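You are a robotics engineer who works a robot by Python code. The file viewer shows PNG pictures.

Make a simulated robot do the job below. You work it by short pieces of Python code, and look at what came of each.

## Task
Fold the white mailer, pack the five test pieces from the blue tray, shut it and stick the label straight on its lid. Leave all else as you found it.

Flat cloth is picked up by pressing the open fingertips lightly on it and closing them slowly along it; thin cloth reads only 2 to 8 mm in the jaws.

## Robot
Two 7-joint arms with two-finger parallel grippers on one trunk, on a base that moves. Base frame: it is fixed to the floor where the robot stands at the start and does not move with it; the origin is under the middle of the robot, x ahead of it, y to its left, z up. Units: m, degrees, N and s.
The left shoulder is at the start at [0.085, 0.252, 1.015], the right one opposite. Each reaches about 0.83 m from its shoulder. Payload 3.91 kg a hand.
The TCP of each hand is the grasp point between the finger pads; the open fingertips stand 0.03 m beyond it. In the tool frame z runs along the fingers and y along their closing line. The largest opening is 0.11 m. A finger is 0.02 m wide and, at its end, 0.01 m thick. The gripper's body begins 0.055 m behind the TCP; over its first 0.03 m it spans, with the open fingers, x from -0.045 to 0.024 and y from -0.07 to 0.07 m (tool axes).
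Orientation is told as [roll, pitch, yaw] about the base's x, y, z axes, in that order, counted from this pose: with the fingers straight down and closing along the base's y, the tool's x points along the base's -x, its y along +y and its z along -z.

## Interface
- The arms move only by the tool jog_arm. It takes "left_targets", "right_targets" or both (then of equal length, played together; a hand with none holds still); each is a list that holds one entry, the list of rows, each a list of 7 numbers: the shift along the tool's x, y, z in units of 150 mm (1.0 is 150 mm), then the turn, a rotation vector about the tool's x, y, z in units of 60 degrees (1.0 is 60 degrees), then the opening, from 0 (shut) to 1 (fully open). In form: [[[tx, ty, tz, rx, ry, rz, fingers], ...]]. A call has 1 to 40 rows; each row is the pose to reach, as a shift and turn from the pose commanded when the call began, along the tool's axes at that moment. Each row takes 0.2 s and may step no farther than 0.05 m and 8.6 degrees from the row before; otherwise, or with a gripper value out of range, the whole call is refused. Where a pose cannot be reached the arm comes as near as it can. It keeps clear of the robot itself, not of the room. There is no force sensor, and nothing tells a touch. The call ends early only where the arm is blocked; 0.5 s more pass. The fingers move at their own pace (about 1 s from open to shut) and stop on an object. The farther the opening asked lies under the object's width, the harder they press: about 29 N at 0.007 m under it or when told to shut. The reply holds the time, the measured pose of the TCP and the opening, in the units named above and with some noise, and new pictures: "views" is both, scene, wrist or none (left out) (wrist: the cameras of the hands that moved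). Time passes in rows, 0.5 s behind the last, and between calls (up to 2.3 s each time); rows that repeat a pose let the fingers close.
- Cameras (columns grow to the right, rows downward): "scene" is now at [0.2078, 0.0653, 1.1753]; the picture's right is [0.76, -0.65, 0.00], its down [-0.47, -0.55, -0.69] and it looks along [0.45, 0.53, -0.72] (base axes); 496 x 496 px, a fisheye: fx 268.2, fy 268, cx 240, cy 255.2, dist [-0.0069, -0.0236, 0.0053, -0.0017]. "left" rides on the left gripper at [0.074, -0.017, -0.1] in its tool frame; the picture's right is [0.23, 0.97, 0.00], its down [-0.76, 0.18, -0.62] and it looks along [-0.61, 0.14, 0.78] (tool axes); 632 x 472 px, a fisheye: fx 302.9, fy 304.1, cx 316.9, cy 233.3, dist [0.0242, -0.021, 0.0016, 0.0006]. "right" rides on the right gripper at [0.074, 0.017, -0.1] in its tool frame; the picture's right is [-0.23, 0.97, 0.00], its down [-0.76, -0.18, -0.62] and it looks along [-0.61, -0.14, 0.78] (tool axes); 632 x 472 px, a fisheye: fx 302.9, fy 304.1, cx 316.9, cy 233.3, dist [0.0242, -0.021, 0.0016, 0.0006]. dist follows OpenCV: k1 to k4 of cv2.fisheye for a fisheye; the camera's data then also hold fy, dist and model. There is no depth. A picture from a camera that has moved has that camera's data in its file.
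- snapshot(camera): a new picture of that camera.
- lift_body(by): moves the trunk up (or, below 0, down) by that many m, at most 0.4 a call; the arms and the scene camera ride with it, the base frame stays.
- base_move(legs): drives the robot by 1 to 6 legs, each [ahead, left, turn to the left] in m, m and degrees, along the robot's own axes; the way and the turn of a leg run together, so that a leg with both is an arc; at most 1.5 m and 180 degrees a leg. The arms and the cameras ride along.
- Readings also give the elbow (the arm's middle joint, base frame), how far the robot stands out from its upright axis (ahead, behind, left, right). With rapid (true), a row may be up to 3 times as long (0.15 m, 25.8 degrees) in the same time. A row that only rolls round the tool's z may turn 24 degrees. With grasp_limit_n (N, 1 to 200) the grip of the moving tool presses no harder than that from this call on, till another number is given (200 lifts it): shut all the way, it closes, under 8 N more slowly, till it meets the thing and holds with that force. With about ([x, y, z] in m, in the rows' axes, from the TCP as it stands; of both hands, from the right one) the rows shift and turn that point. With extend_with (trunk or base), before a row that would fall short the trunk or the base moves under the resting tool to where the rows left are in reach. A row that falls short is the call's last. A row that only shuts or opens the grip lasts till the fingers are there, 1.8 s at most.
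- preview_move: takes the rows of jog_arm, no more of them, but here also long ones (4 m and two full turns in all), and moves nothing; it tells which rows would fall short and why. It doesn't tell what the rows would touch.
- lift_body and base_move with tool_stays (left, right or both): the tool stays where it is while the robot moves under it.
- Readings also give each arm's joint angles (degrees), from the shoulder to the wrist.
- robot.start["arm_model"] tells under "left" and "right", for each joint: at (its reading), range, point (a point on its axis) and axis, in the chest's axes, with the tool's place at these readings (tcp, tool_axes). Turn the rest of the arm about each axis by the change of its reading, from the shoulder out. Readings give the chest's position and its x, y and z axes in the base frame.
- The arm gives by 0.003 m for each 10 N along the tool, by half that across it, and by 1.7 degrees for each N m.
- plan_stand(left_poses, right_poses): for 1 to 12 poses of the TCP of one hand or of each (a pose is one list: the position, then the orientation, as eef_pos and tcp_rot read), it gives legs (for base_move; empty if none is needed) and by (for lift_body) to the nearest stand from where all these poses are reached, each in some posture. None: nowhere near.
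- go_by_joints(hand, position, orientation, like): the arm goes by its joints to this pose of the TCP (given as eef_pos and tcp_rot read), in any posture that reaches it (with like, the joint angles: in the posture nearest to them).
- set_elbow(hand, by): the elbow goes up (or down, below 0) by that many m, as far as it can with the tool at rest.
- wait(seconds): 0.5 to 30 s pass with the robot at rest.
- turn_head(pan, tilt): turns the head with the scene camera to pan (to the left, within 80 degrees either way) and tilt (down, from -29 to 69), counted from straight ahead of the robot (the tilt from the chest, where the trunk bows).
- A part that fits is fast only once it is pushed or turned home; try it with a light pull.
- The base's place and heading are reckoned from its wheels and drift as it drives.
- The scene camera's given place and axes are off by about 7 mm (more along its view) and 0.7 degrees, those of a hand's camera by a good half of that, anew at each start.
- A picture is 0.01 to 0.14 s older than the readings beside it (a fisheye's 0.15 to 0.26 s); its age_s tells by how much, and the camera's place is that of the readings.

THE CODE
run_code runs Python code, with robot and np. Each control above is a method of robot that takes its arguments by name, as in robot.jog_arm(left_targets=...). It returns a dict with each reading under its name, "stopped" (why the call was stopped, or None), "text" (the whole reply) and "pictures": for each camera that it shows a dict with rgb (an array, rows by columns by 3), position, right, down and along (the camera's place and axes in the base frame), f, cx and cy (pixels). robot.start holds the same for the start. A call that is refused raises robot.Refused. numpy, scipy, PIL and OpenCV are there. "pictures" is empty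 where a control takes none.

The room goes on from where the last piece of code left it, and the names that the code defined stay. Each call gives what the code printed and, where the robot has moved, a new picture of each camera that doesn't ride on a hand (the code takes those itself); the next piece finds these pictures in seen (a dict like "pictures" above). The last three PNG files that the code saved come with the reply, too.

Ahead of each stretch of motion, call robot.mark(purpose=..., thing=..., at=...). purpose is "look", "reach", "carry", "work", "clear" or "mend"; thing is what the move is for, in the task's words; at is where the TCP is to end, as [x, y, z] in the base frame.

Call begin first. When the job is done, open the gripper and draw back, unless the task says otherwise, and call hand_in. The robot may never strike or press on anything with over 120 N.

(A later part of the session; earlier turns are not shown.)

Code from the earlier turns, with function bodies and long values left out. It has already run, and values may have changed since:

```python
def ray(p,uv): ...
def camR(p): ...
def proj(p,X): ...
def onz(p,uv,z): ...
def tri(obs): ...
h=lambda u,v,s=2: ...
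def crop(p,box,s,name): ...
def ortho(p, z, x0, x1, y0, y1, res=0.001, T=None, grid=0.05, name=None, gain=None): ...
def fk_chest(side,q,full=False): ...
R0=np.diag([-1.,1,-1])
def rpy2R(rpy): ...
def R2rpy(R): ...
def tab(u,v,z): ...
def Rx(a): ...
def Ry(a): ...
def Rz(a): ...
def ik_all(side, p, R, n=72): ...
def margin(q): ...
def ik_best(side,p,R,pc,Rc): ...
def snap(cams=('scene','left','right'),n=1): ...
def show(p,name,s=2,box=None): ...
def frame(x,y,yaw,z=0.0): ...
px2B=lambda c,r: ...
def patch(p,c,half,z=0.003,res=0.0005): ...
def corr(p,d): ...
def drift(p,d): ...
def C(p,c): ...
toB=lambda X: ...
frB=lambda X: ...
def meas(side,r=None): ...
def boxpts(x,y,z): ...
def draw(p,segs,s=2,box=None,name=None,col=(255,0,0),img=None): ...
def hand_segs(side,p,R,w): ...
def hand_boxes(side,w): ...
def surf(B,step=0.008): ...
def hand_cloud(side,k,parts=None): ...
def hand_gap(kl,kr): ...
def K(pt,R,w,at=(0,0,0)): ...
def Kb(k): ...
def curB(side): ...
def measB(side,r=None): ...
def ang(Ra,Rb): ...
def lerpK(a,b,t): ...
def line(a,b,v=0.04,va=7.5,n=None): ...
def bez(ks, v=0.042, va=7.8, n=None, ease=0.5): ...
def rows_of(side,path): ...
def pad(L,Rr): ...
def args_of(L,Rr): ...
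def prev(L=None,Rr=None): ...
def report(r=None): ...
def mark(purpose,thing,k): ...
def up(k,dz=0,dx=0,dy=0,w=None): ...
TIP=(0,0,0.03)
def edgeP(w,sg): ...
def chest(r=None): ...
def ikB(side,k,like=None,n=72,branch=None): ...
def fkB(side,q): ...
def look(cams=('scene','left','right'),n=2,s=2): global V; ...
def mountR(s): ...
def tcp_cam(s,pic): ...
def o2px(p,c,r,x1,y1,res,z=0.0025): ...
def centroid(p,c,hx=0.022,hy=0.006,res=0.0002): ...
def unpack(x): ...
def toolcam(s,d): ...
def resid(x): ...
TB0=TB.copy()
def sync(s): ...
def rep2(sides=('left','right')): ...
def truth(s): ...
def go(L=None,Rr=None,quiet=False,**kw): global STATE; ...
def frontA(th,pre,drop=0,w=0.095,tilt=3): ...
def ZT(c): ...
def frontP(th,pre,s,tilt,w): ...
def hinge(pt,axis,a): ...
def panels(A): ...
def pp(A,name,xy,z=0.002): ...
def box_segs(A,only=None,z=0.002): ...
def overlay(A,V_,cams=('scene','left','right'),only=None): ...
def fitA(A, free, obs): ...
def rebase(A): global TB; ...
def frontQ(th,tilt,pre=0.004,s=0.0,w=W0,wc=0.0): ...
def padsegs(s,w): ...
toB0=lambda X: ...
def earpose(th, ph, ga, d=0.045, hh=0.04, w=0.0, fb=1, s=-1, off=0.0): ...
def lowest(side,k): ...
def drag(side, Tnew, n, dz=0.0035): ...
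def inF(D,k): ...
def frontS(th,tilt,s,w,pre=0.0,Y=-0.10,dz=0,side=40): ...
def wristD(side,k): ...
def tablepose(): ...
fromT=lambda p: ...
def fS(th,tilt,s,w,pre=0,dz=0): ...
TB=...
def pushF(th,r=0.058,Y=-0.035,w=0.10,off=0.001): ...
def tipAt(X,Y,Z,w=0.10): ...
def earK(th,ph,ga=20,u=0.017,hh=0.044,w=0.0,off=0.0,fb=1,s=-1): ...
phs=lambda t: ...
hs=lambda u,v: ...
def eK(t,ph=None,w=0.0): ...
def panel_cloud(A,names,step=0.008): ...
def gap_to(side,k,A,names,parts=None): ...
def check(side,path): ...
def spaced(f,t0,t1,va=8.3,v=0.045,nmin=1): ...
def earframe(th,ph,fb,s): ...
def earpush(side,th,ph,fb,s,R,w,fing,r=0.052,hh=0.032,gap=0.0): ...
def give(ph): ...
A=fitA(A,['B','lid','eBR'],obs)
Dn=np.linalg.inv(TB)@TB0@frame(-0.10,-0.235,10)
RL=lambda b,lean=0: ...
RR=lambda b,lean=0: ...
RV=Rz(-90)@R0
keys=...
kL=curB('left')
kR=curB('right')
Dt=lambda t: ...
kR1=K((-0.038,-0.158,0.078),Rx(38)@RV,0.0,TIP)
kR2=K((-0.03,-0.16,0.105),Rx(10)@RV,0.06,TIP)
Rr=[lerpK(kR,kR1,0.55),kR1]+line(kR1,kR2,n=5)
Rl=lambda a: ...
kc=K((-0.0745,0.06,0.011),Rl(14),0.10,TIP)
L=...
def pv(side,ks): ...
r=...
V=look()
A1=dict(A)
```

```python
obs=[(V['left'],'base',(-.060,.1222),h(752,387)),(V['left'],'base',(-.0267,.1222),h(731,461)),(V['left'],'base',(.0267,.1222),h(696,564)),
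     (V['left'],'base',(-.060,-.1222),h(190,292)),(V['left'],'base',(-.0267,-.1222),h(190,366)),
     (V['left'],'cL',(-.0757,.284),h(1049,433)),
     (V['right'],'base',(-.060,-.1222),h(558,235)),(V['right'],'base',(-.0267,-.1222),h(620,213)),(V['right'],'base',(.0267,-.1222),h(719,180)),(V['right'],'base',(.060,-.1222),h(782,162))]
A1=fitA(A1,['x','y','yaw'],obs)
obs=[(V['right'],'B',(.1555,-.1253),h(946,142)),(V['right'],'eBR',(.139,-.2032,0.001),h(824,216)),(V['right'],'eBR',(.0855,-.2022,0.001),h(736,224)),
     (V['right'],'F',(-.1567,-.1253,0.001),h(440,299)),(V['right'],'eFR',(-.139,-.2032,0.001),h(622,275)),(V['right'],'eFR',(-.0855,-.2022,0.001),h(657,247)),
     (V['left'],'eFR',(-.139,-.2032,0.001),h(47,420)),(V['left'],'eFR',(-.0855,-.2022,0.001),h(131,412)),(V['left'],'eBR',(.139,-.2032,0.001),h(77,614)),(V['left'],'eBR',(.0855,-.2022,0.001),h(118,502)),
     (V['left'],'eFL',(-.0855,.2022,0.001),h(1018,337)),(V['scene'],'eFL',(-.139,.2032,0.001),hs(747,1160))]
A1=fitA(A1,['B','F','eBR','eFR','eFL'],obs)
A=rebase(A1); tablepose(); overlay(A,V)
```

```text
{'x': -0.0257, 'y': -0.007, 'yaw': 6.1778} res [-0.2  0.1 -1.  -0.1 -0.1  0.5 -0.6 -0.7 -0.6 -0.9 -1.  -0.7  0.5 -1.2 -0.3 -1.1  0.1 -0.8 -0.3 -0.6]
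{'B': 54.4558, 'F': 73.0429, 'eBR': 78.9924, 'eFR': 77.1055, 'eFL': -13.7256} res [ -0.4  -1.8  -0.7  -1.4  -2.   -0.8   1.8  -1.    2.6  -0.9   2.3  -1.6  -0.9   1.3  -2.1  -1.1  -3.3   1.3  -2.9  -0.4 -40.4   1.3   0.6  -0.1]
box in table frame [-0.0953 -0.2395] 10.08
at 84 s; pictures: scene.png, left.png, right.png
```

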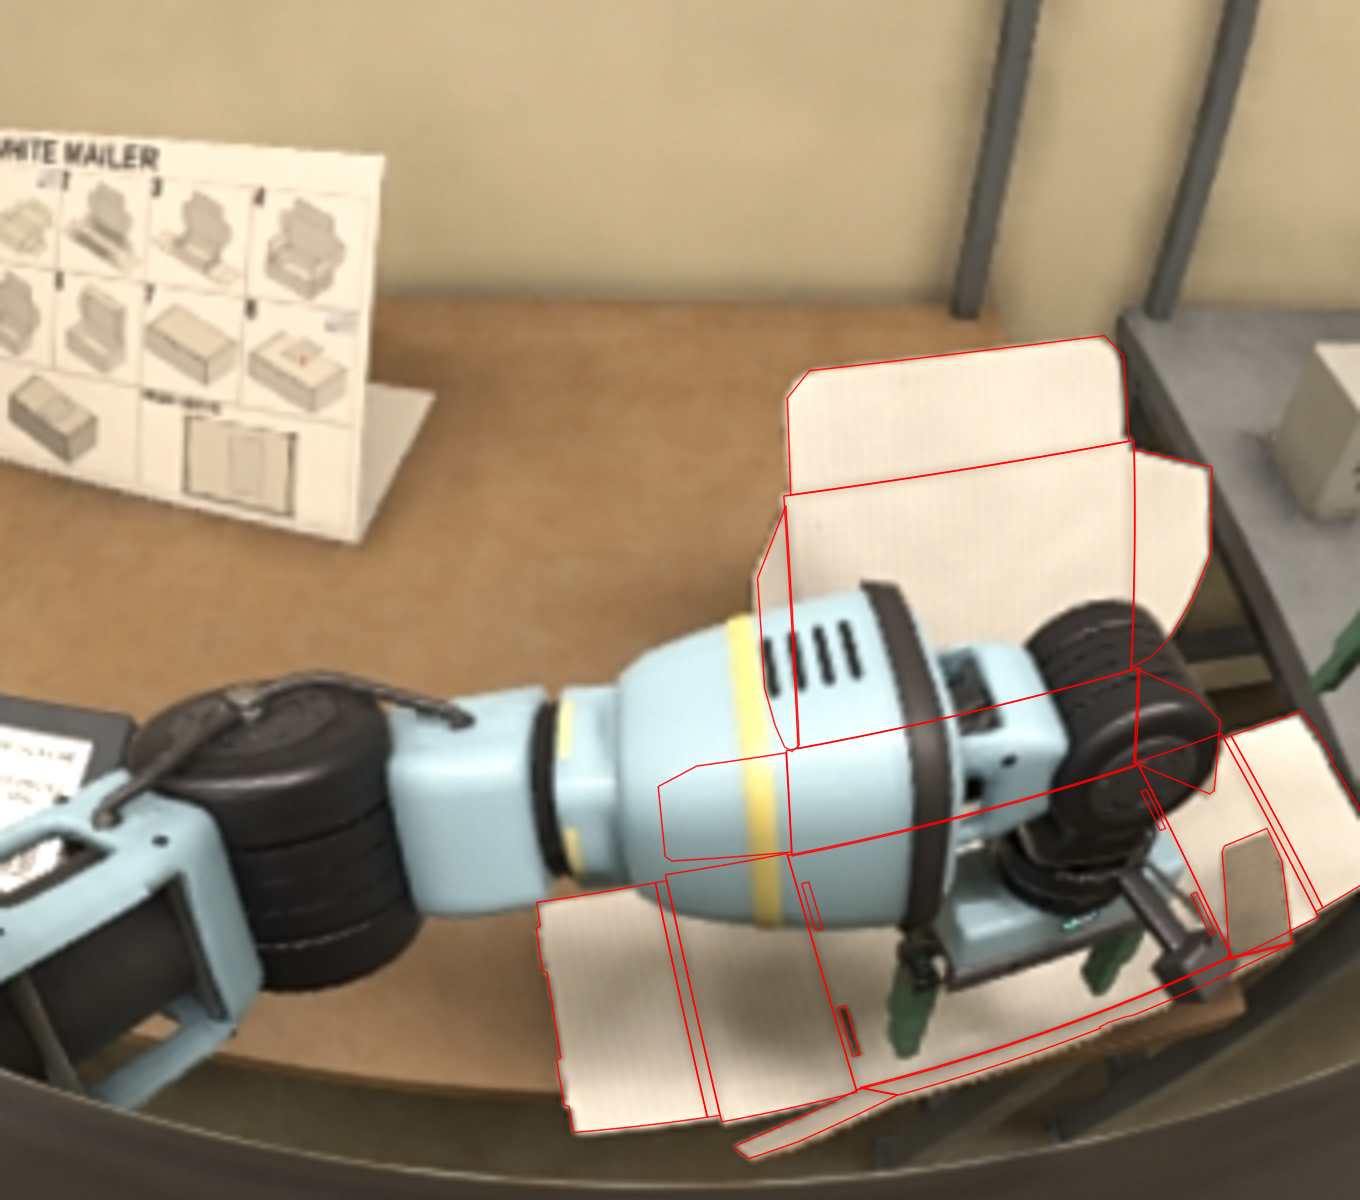

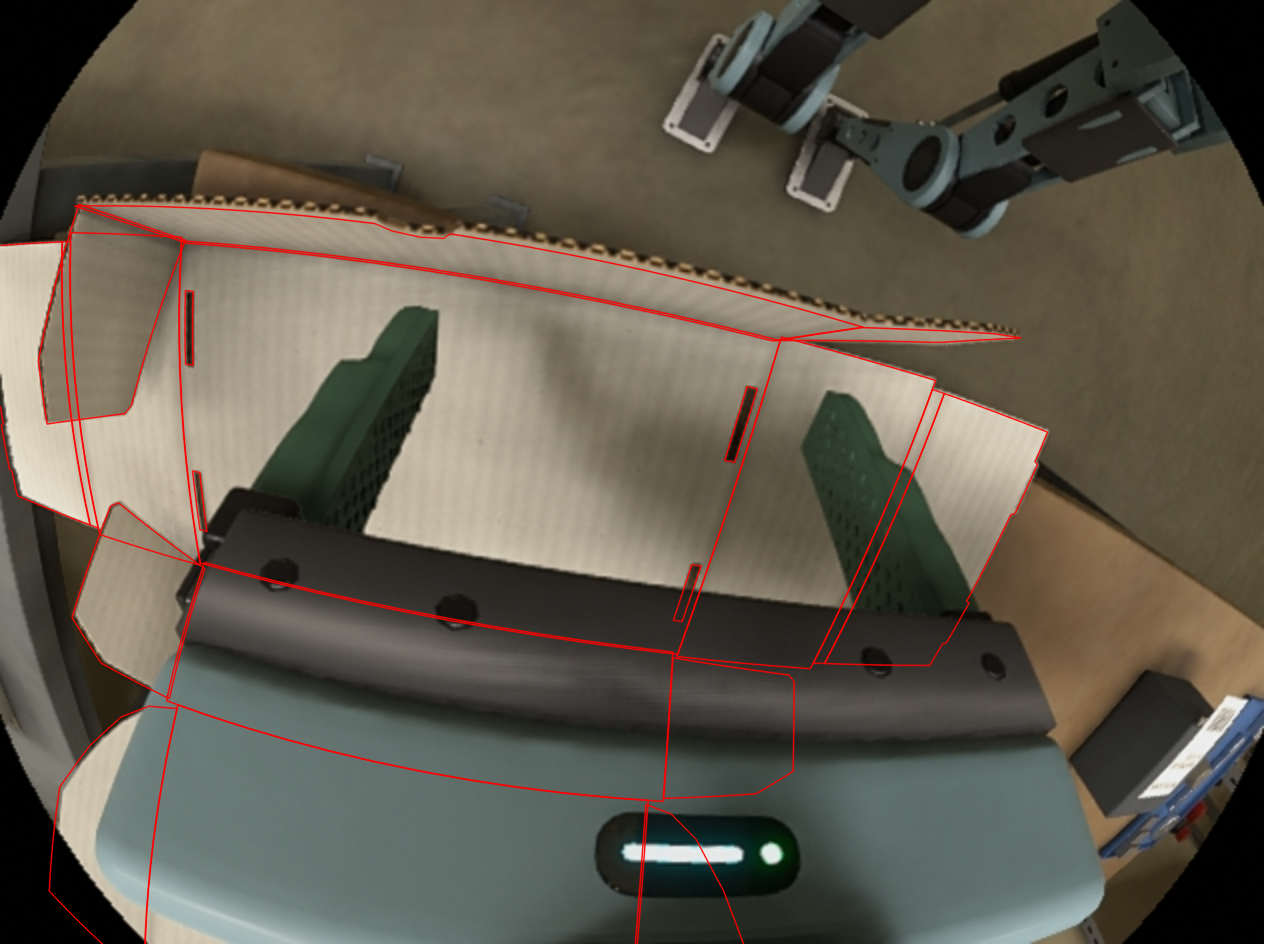

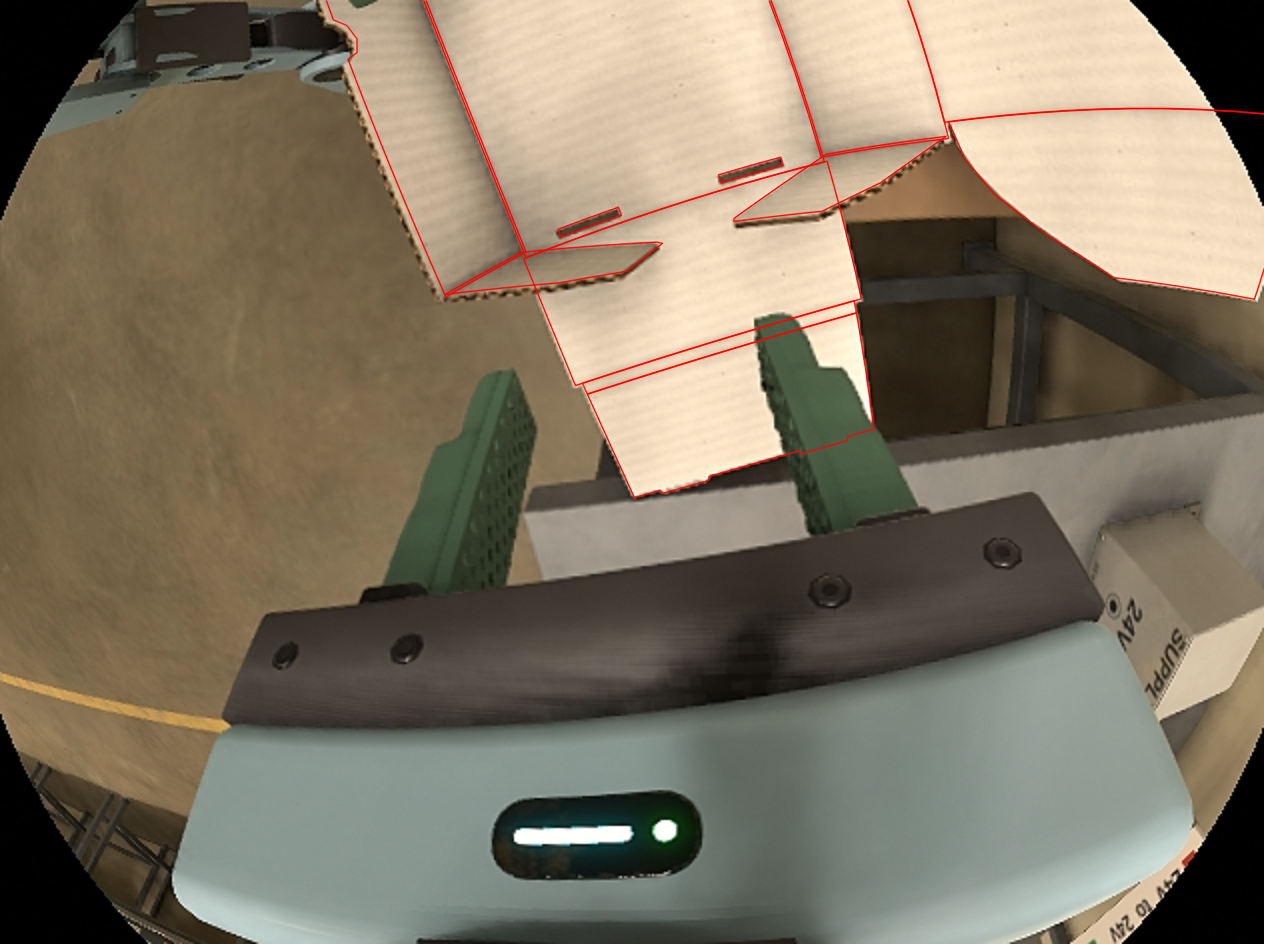

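```python
A['F']=73.5; A['eBL']=-3
def bl(ph,gap=0.0,B0=54.5):
    lean=np.interp(ph,[-5,70,135],[-18,0,14]); hh=np.interp(ph,[0,60,135],[0.04,0.032,0.024])
    return earpush('left',B0+give(ph),ph,1,1,RL(46,lean),0.0,['f+','f-'],r=0.058,hh=hh,gap=gap)
kb0=bl(-5,0.010); kbo=(kb0[0]-0.045*kb0[1][:,2],kb0[1],0.0)
kL=curB('left'); kR=curB('right')
La=bez([kL,(np.array([-0.07,0.20,0.15]),RL(20,-14),0.0),(np.array([0.10,0.30,0.13]),RL(46,-18),0.0),kbo],ease=0.3)
La=[(k[0],k[1],max(0,0.1-0.02*(i+1))) for i,k in enumerate(La)]
kH=K((0,-0.045,-0.008),RV,0.11,TIP)
Ra=bez([kR,K((-0.005,-0.06,0.16),RV,0.11,TIP),K((0,-0.045,0.10),RV,0.11,TIP),up(kH,0.016)],n=8)+[up(kH,0.005),kH]
print(len(La),len(Ra),check('left',La),check('right',Ra))
allp=['F','B','lid','dL','dR','eBL','eFL','eBR','eFR','aL','cL']
print('L',[round(gap_to('left',k,A,allp),3) for k in La+[kb0]])
print('R',[round(gap_to('right',k,A,allp),3) for k in Ra])
for ph in(-5,25,55,85,110,132):
    k=bl(ph); print(ph,np.round(k[0]+k[1]@np.array(TIP),3),round(gap_to('left',k,A,['B','lid','dL','aL','cL','base']),3),min(lowest('left',k).values()),round(hand_gap(k,kH),3),ikB('left',k,branch=-1)[0])
prev(La,Ra)
```

```text
10 10 [] []
L [0.026, 0.044, 0.064, 0.08, 0.065, 0.063, 0.055, 0.034, 0.023, 0.021, 0.013]
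R [0.079, 0.071, 0.069, 0.052, 0.037, 0.029, 0.022, 0.018, 0.016, 0.015]
-5 [0.126 0.181 0.018] 0.036 0.009 0.171 44
25 [0.095 0.185 0.036] 0.03 0.028 0.158 51
55 [0.066 0.17  0.05 ] 0.029 0.042 0.134 42
85 [0.052 0.14  0.058] 0.028 0.05 0.101 38
110 [0.053 0.112 0.057] 0.031 0.049 0.073 40
132 [0.061 0.091 0.05 ] 0.027 0.041 0.048 38
rows 10 min hand gap 0.112 at 0
every row is in reach
at 84 s; pictures: scene
```

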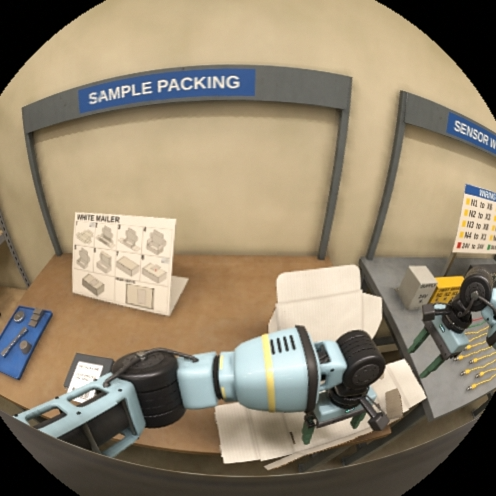

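```python
def bl(ph,gap=0.0,B0=54.5):
    lean=np.interp(ph,[-5,70,135],[-18,0,14]); hh=np.interp(ph,[0,60,135],[0.05,0.035,0.024])
    return earpush('left',B0+give(ph),ph,1,1,RL(46,lean),0.0,['f+','f-'],r=0.058,hh=hh,gap=gap)
kb0=bl(-5,0.008); kbo=(kb0[0]-0.045*kb0[1][:,2],kb0[1],0.0); print(lowest('left',kb0))
La=bez([kL,(np.array([-0.07,0.20,0.15]),RL(20,-14),0.0),(np.array([0.10,0.30,0.13]),RL(46,-18),0.0),kbo],ease=0.3,n=10)
La=[(k[0],k[1],max(0,0.1-0.02*(i+1))) for i,k in enumerate(La)]
print(check('left',La),[round(gap_to('left',k,A,allp),3) for k in La+[kb0]])
mark('reach','white mailer: back left ear (right hand holds the base)',kbo)
r=go(La,Ra)
V=look(); overlay(A,V)
```

```text
{'f+tip': 0.015, 'f-tip': 0.022, 'body': 0.021, 'wrist': 0.102, 'cam': 0.125}
[] [0.026, 0.044, 0.063, 0.081, 0.067, 0.063, 0.06, 0.04, 0.03, 0.026, 0.01]
t 86.4 q L [61.0, 21.3, -58.2, 74.9, 93.5, -69.1, 36.4] R [50.7, 53.0, -60.4, 111.4, -123.5, 85.9, -49.3]
left true [0.1551 0.2341 0.076 ] true-cmd mm [-2.9  1.9  2. ] rot [ 0.08 -0.01  0.21] w 0.0002
right true [ 0.0014 -0.045   0.0336] true-cmd mm [ 1.4  0.  11.6] rot [-0.14  0.05  0.12] w 0.1086
at 86 s; pictures: scene, scene.png, left.png, right.png
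```

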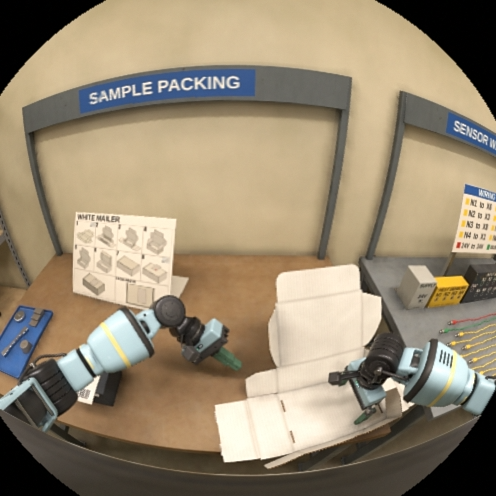

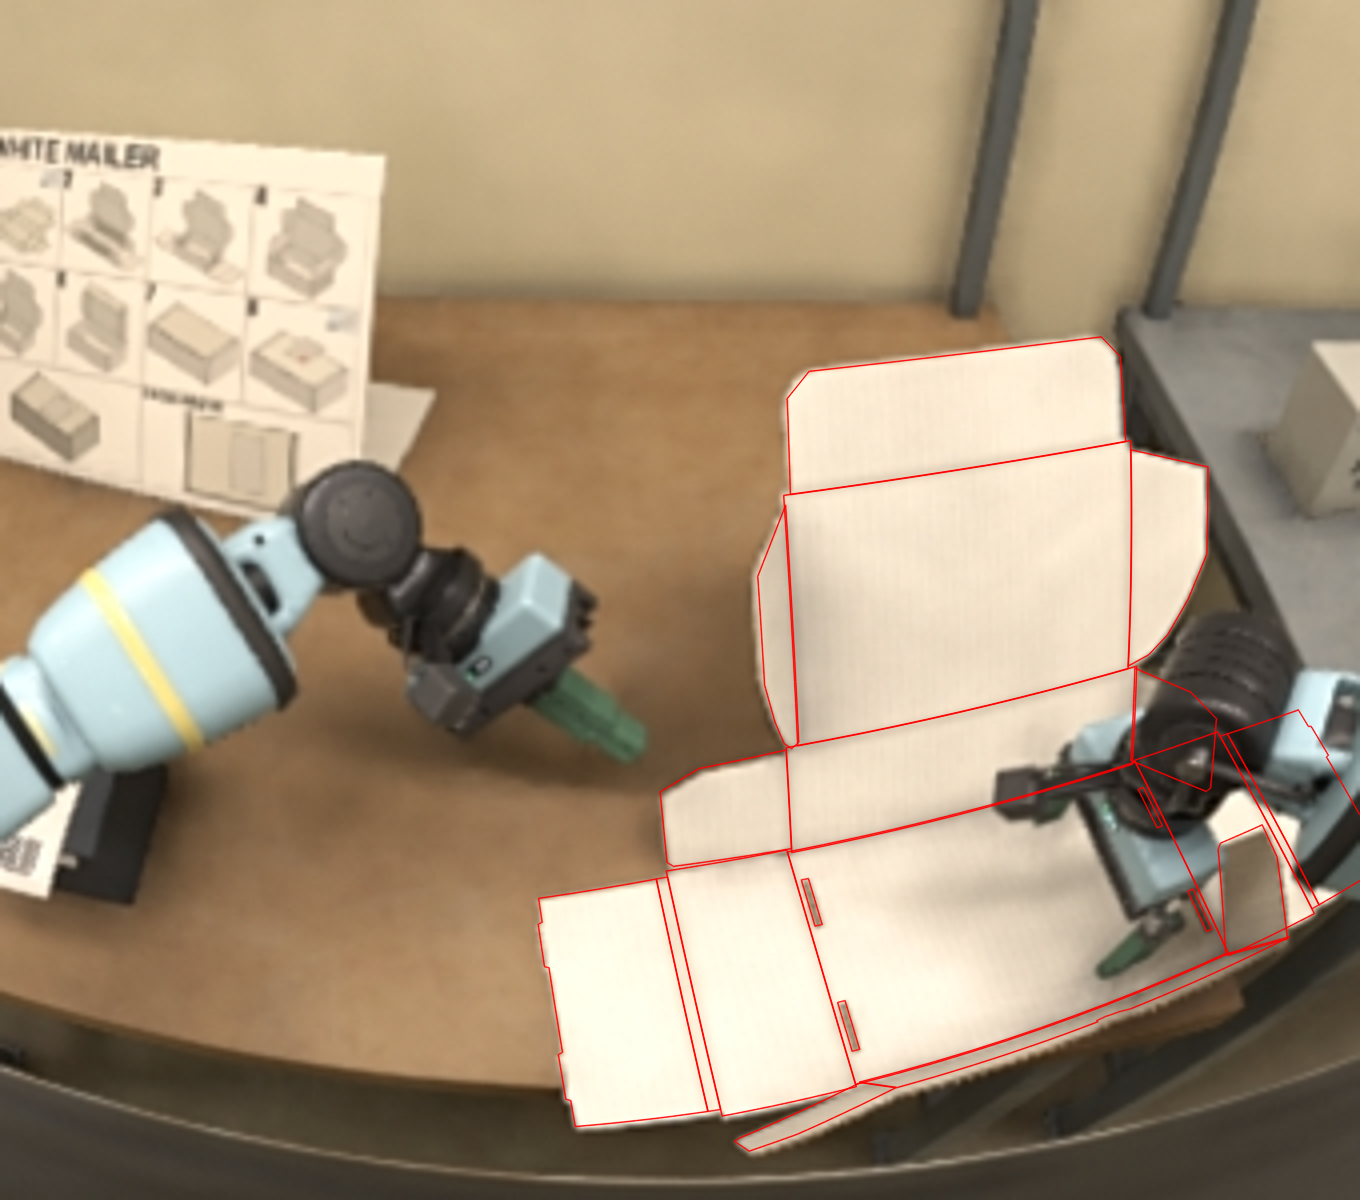

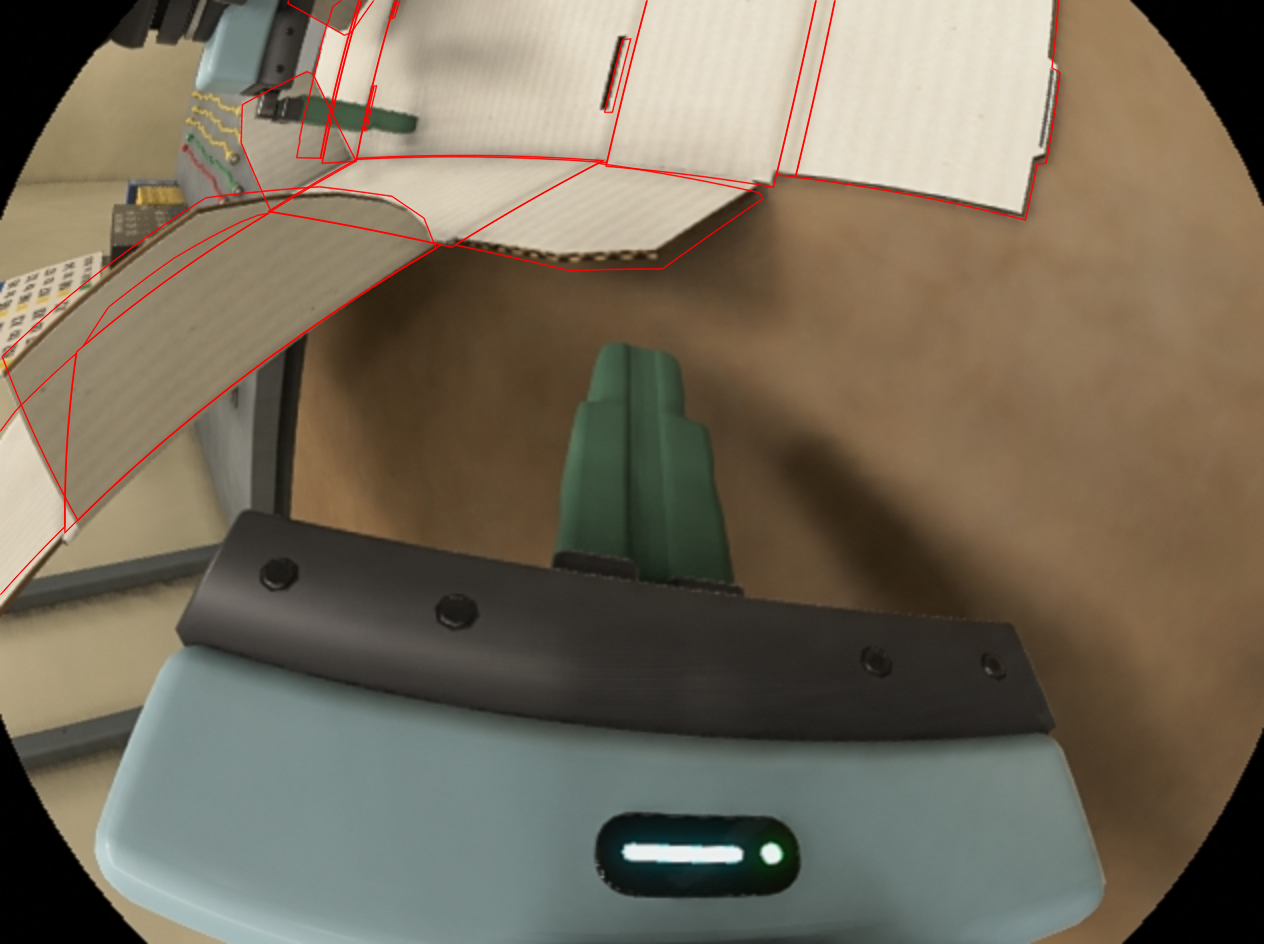

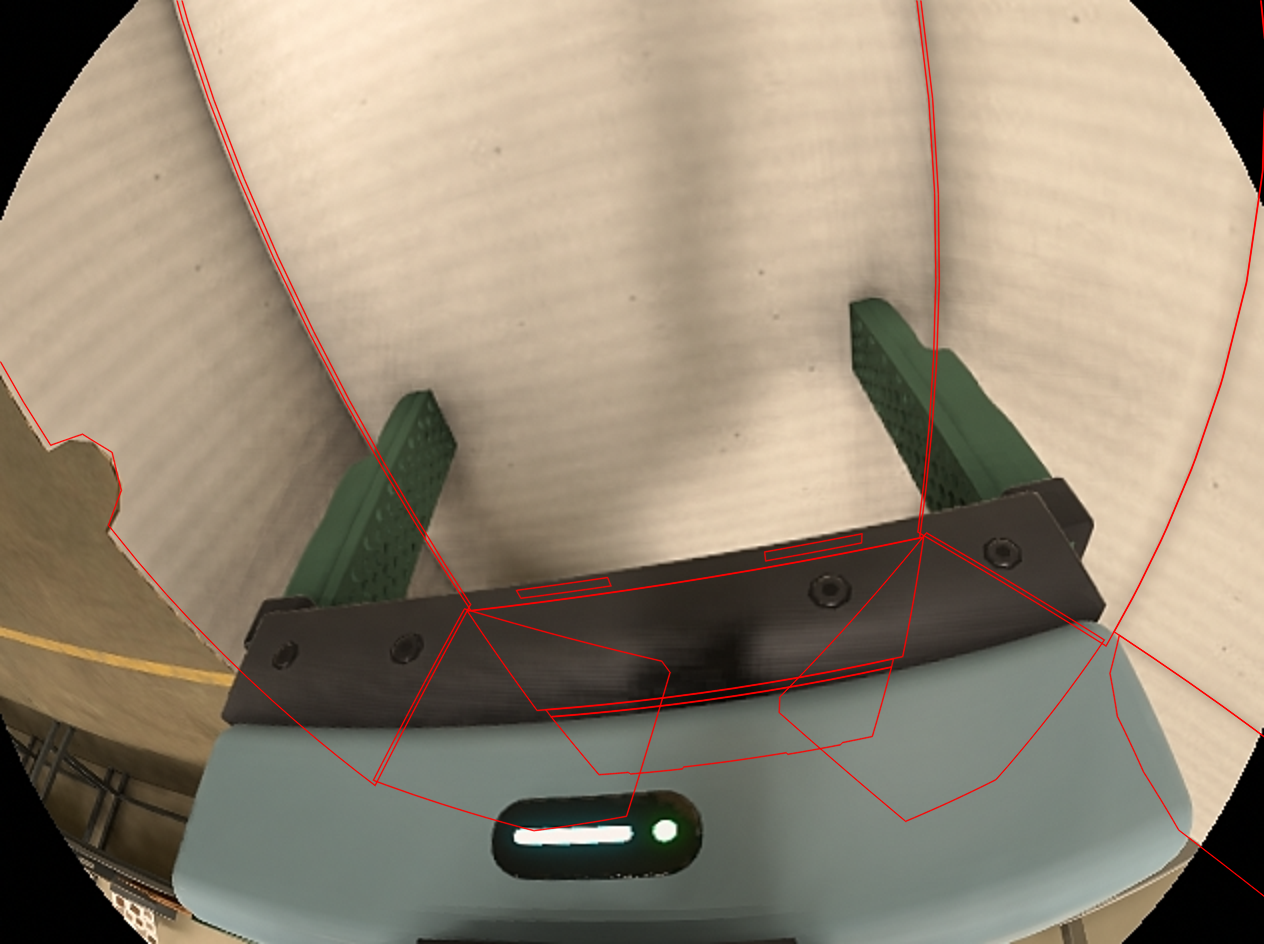

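```python
sync('left'); A['eBL']=1
def fl(ph,gap=0.0,F0=73.5):
    lean=np.interp(ph,[-15,70,150],[12,0,-10]); hh=np.interp(ph,[0,60,150],[0.04,0.035,0.027])
    return earpush('left',F0+give(ph)*0.8,ph,-1,1,RL(46,lean),0.0,['f+','f-'],r=0.056,hh=hh,gap=gap)
BL=[lerpK(curB('left'),bl(0,0.006),0.55),bl(0,0.006),bl(24),bl(50),bl(78),bl(103),bl(122),bl(135),bl(135),bl(112),bl(82)]
kf0=fl(-15,0.008)
TL=bez([BL[-1],K((-0.03,0.235,0.065),RL(46,6),0,TIP),K((-0.165,0.275,0.06),RL(46,12),0,TIP),kf0],ease=0.3)
FL=[fl(p) for p in(10,38,66,92,116,136,149,149,126,96)]
P_=BL+TL+FL
print(len(BL),len(TL),len(FL),check('left',P_))
A2=dict(A); A2['eBL']=63
for k in TL: print(np.round(k[0]+k[1]@np.array(TIP),3),round(gap_to('left',k,A2,allp),3))
for k in FL: print(np.round(k[0]+k[1]@np.array(TIP),3),round(gap_to('left',k,A2,['F','eBL','aL','cL','base','dL']),3),min(lowest('left',k).values()))
prev(P_,None)
```

```text
11 8 10 []
[0.032 0.165 0.06 ] 0.002
[0.002 0.189 0.061] 0.035
[-0.031  0.21   0.061] 0.052
[-0.066  0.226  0.059] 0.046
[-0.103  0.233  0.055] 0.026
[-0.133  0.216  0.044] 0.012
[-0.134  0.187  0.033] 0.013
[-0.13   0.173  0.028] 0.01
[-0.096  0.183  0.038] 0.031 0.029
[-0.068  0.178  0.043] 0.034 0.035
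[-0.046  0.159  0.046] 0.038 0.039
[-0.037  0.131  0.048] 0.039 0.04
[-0.039  0.109  0.047] 0.038 0.039
[-0.048  0.092  0.043] 0.033 0.035
[-0.057  0.082  0.04 ] 0.023 0.031
[-0.057  0.082  0.04 ] 0.023 0.031
[-0.043  0.1    0.046] 0.037 0.038
[-0.037  0.128  0.048] 0.039 0.04
rows 29 min hand gap 0.033 at 25
every row is in reach
at 86 s; pictures: scene
```

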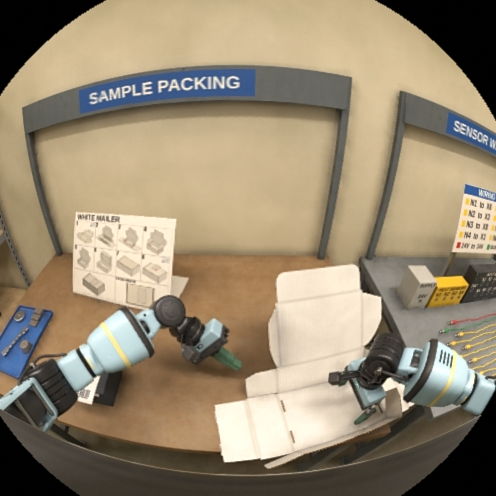

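```python
mark('work','white mailer: left ears',FL[-3])
r=go(P_,None)
V=look(); A['eBL']=65; A['eFL']=96; overlay(A,V)
```

```text
t 93.5 q L [46.0, 18.7, -70.5, 110.7, 43.6, -56.2, 83.8] R [50.6, 52.9, -60.5, 111.4, -123.5, 85.9, -49.3]
left true [-0.0319  0.1481  0.0674] true-cmd mm [ 3.2 -1.1 -1.3] rot [-0.29 -0.09  0.08] w 0.0002
right true [ 0.0014 -0.0449  0.0336] true-cmd mm [ 1.4  0.1 11.6] rot [-0.14  0.05  0.13] w 0.1086
at 94 s; pictures: scene, scene.png, left.png, right.png
```

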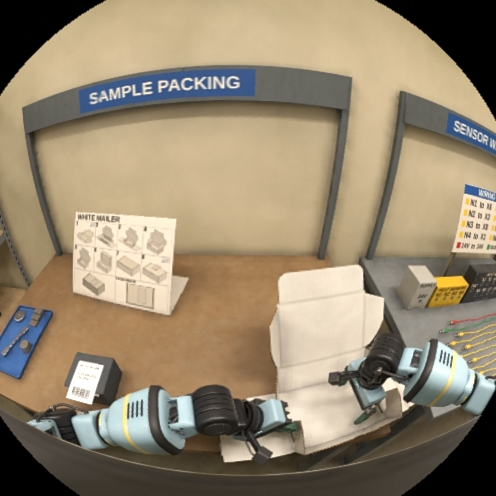

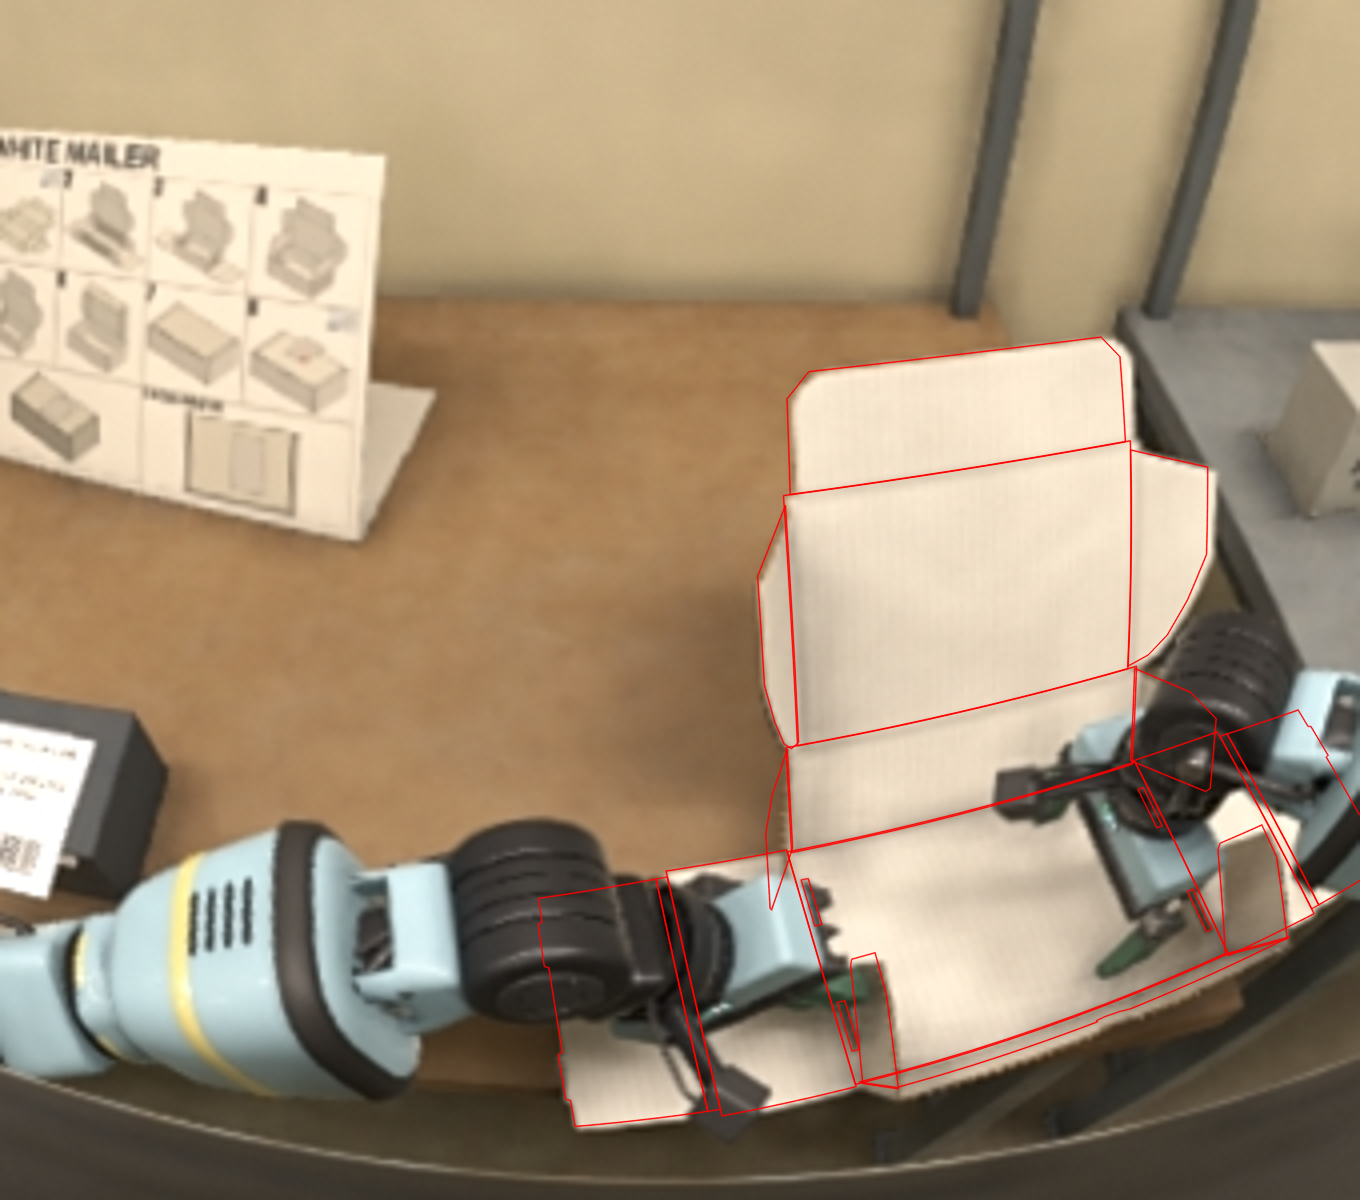

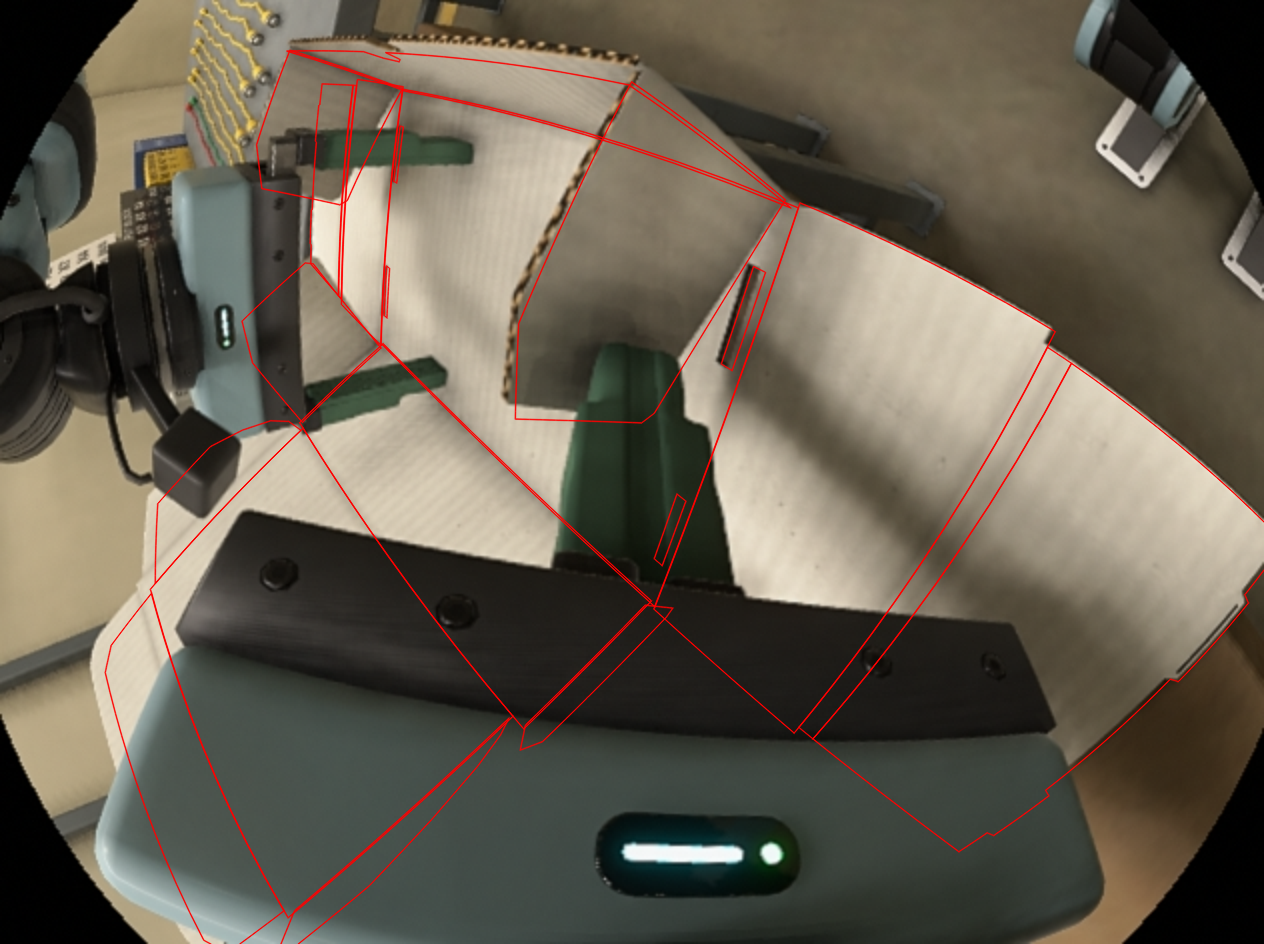

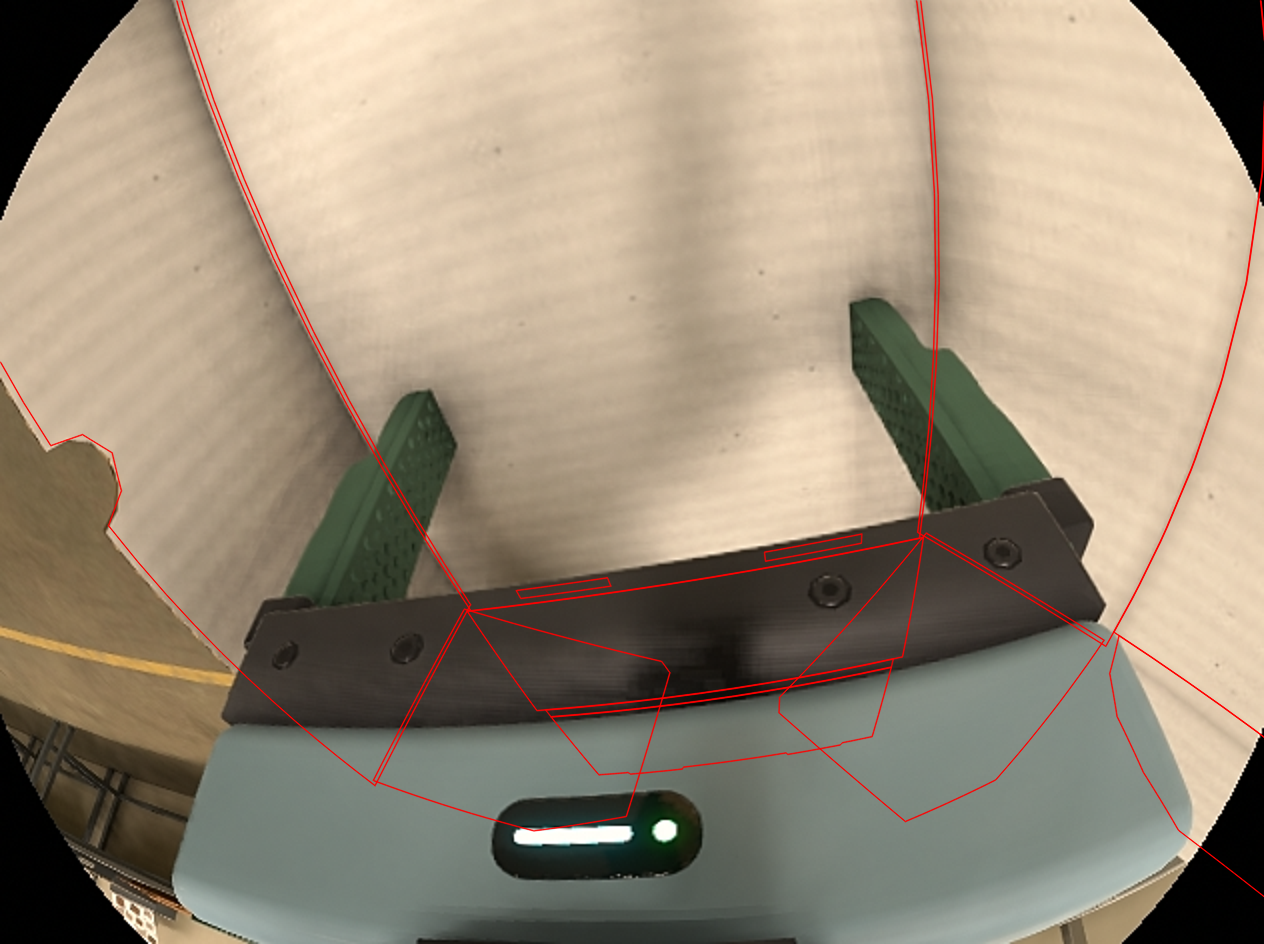

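```python
def fromTab(p): return (np.linalg.inv(TB)@TB0@np.r_[p,1])[:3]
def toTab(P): P=np.atleast_2d(P); M=np.linalg.inv(TB0)@TB; return P@M[:3,:3].T+M[:3,3]
print('edge in scene',[np.round(toTab(toB(onz(V['scene'],hs(u,v),TB[2,3]))),4) for u,v in[(300,1058),(540,1086),(100,1015)]])
def table_gap(side,k):
    W=toTab(hand_cloud(side,k)); dx=np.maximum(-0.192-W[:,0],0); dz=np.maximum(W[:,2],0); dy=np.maximum(-0.383-W[:,1],0)
    return float(np.sqrt(dx**2+dz**2+dy**2).min())
CT=(0,-0.01,0.03)
kp=K((-0.069,0.272,-0.014),RL(42,16),0,CT); kq=K((-0.088,0.294,-0.013),RL(42,16),0,CT)
P1=[fl(72)]+bez([fl(72),K((-0.06,0.22,0.06),RL(44,8),0,CT),K((-0.10,0.315,0.05),RL(42,16),0,CT),kq],ease=0.5)
A['eFL']=70; A['F']=72; A['B']=57
print(check('left',P1))
for k in P1+[lerpK(kq,kp,0.5),kp]: print(np.round(k[0]+k[1]@np.array(CT),3),round(gap_to('left',k,A,['F','eFL','eBL','aL','cL']),4),round(table_gap('left',k),4))
prev(P1+[kp],None)
draw(V['scene'],[(fromT(np.array([-0.192,-0.38,0])),fromT(np.array([-0.192,0.5,0])))] if False else [(frB(fromTab([-0.192,-0.38,0])),frB(fromTab([-0.192,0.4,0])))],4,(80,300,420,480),'scene.png')
draw(V['left'],[(frB(fromTab([-0.192,-0.1,0])),frB(fromTab([-0.192,0.2,0])))],2,None,'left.png');
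```

```text
edge in scene [array([[-0.1927,  0.1846,  0.    ]]), array([[-0.1947,  0.0467,  0.    ]]), array([[-0.1919,  0.3152,  0.    ]])]
[]
[-0.043  0.146  0.054] 0.0033 0.0398
[-0.051  0.177  0.056] 0.0298 0.041
[-0.062  0.215  0.054] 0.0383 0.0404
[-0.075  0.251  0.048] 0.0324 0.0379
[-0.087  0.285  0.031] 0.0245 0.037
[-0.09   0.297  0.002] 0.0159 0.0351
[-0.088  0.294 -0.013] 0.017 0.0323
[-0.078  0.283 -0.014] 0.0094 0.021
[-0.069  0.272 -0.014] 0.0014 0.0097
rows 8 min hand gap 0.111 at 0
every row is in reach
at 94 s; pictures: scene, scene.png, left.png
```

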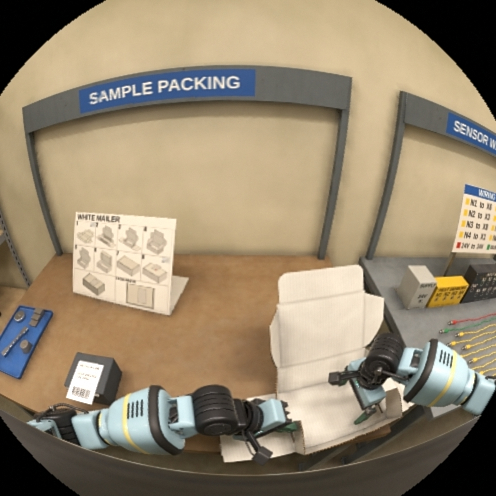

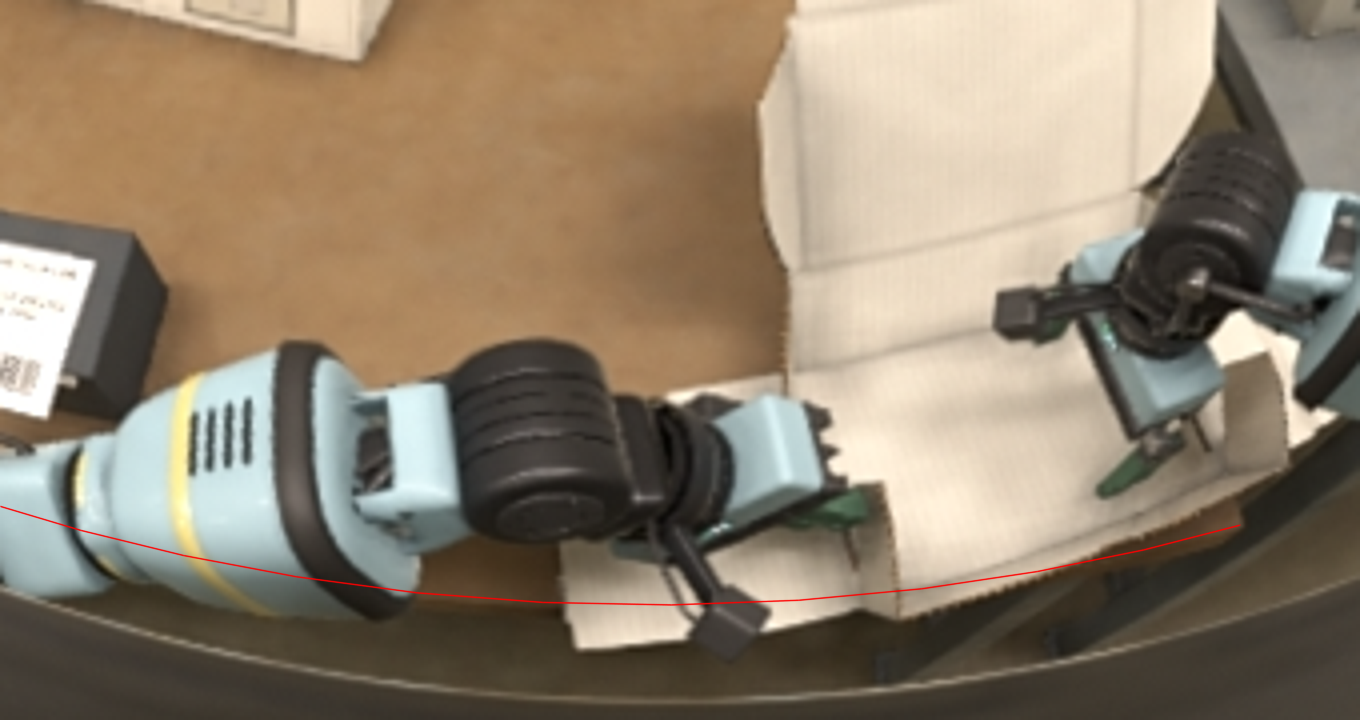

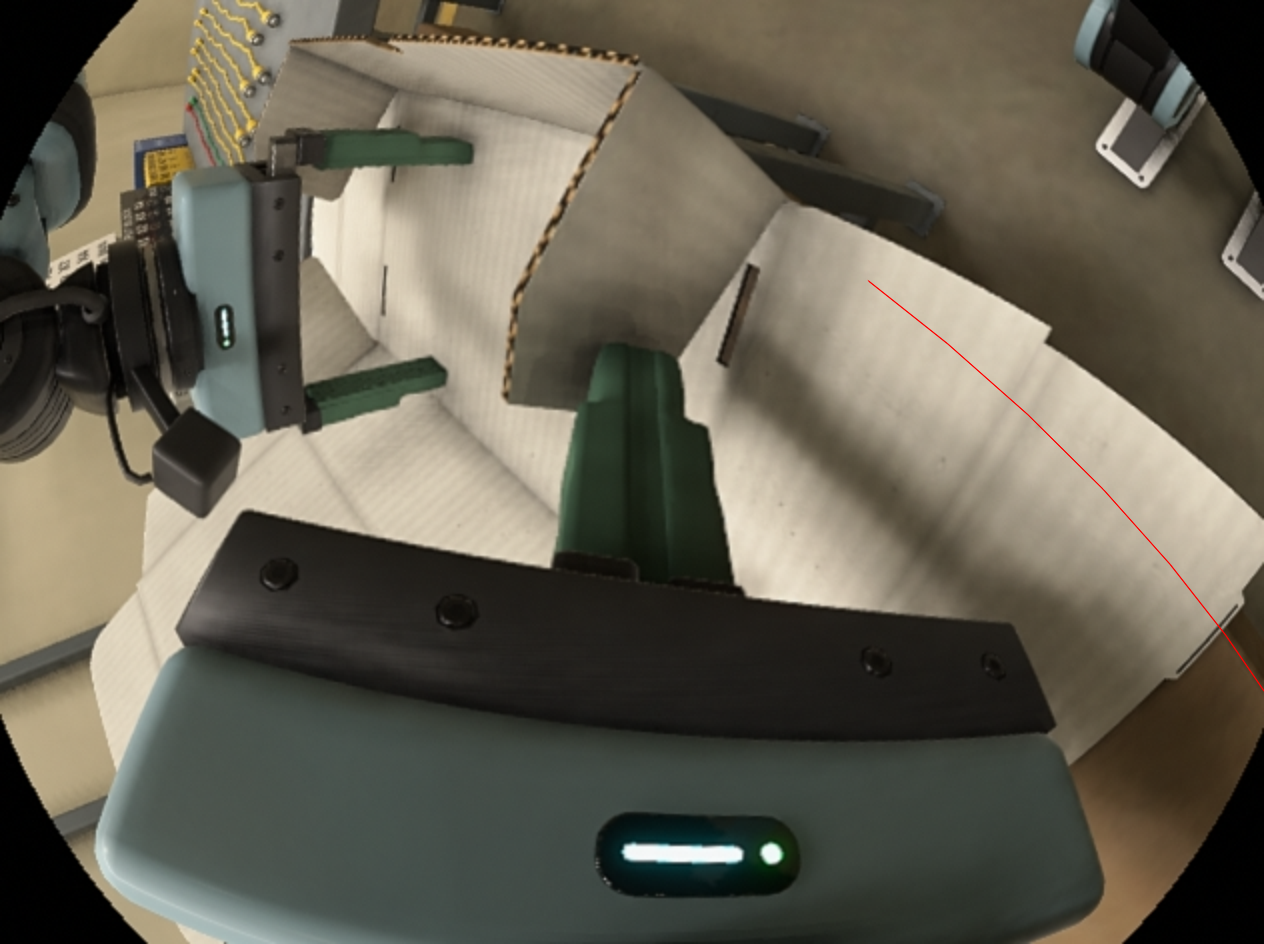

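```python
mark('reach','white mailer: left side flap',kq)
r=go(P1,None)
V=look(); overlay(A,V)
```

```text
t 95.3 q L [17.8, 44.3, -69.1, 129.3, 1.0, -45.8, 97.5] R [50.7, 52.9, -60.5, 111.4, -123.6, 86.0, -49.2]
left true [-0.093   0.3212 -0.0017] true-cmd mm [ 3.3  0.5 -3.4] rot [-0.28  0.07 -0.38] w 0.0002
right true [ 0.0014 -0.0448  0.0337] true-cmd mm [ 1.4  0.2 11.7] rot [-0.24  0.07  0.13] w 0.1086
at 95 s; pictures: scene, scene.png, left.png, right.png
```

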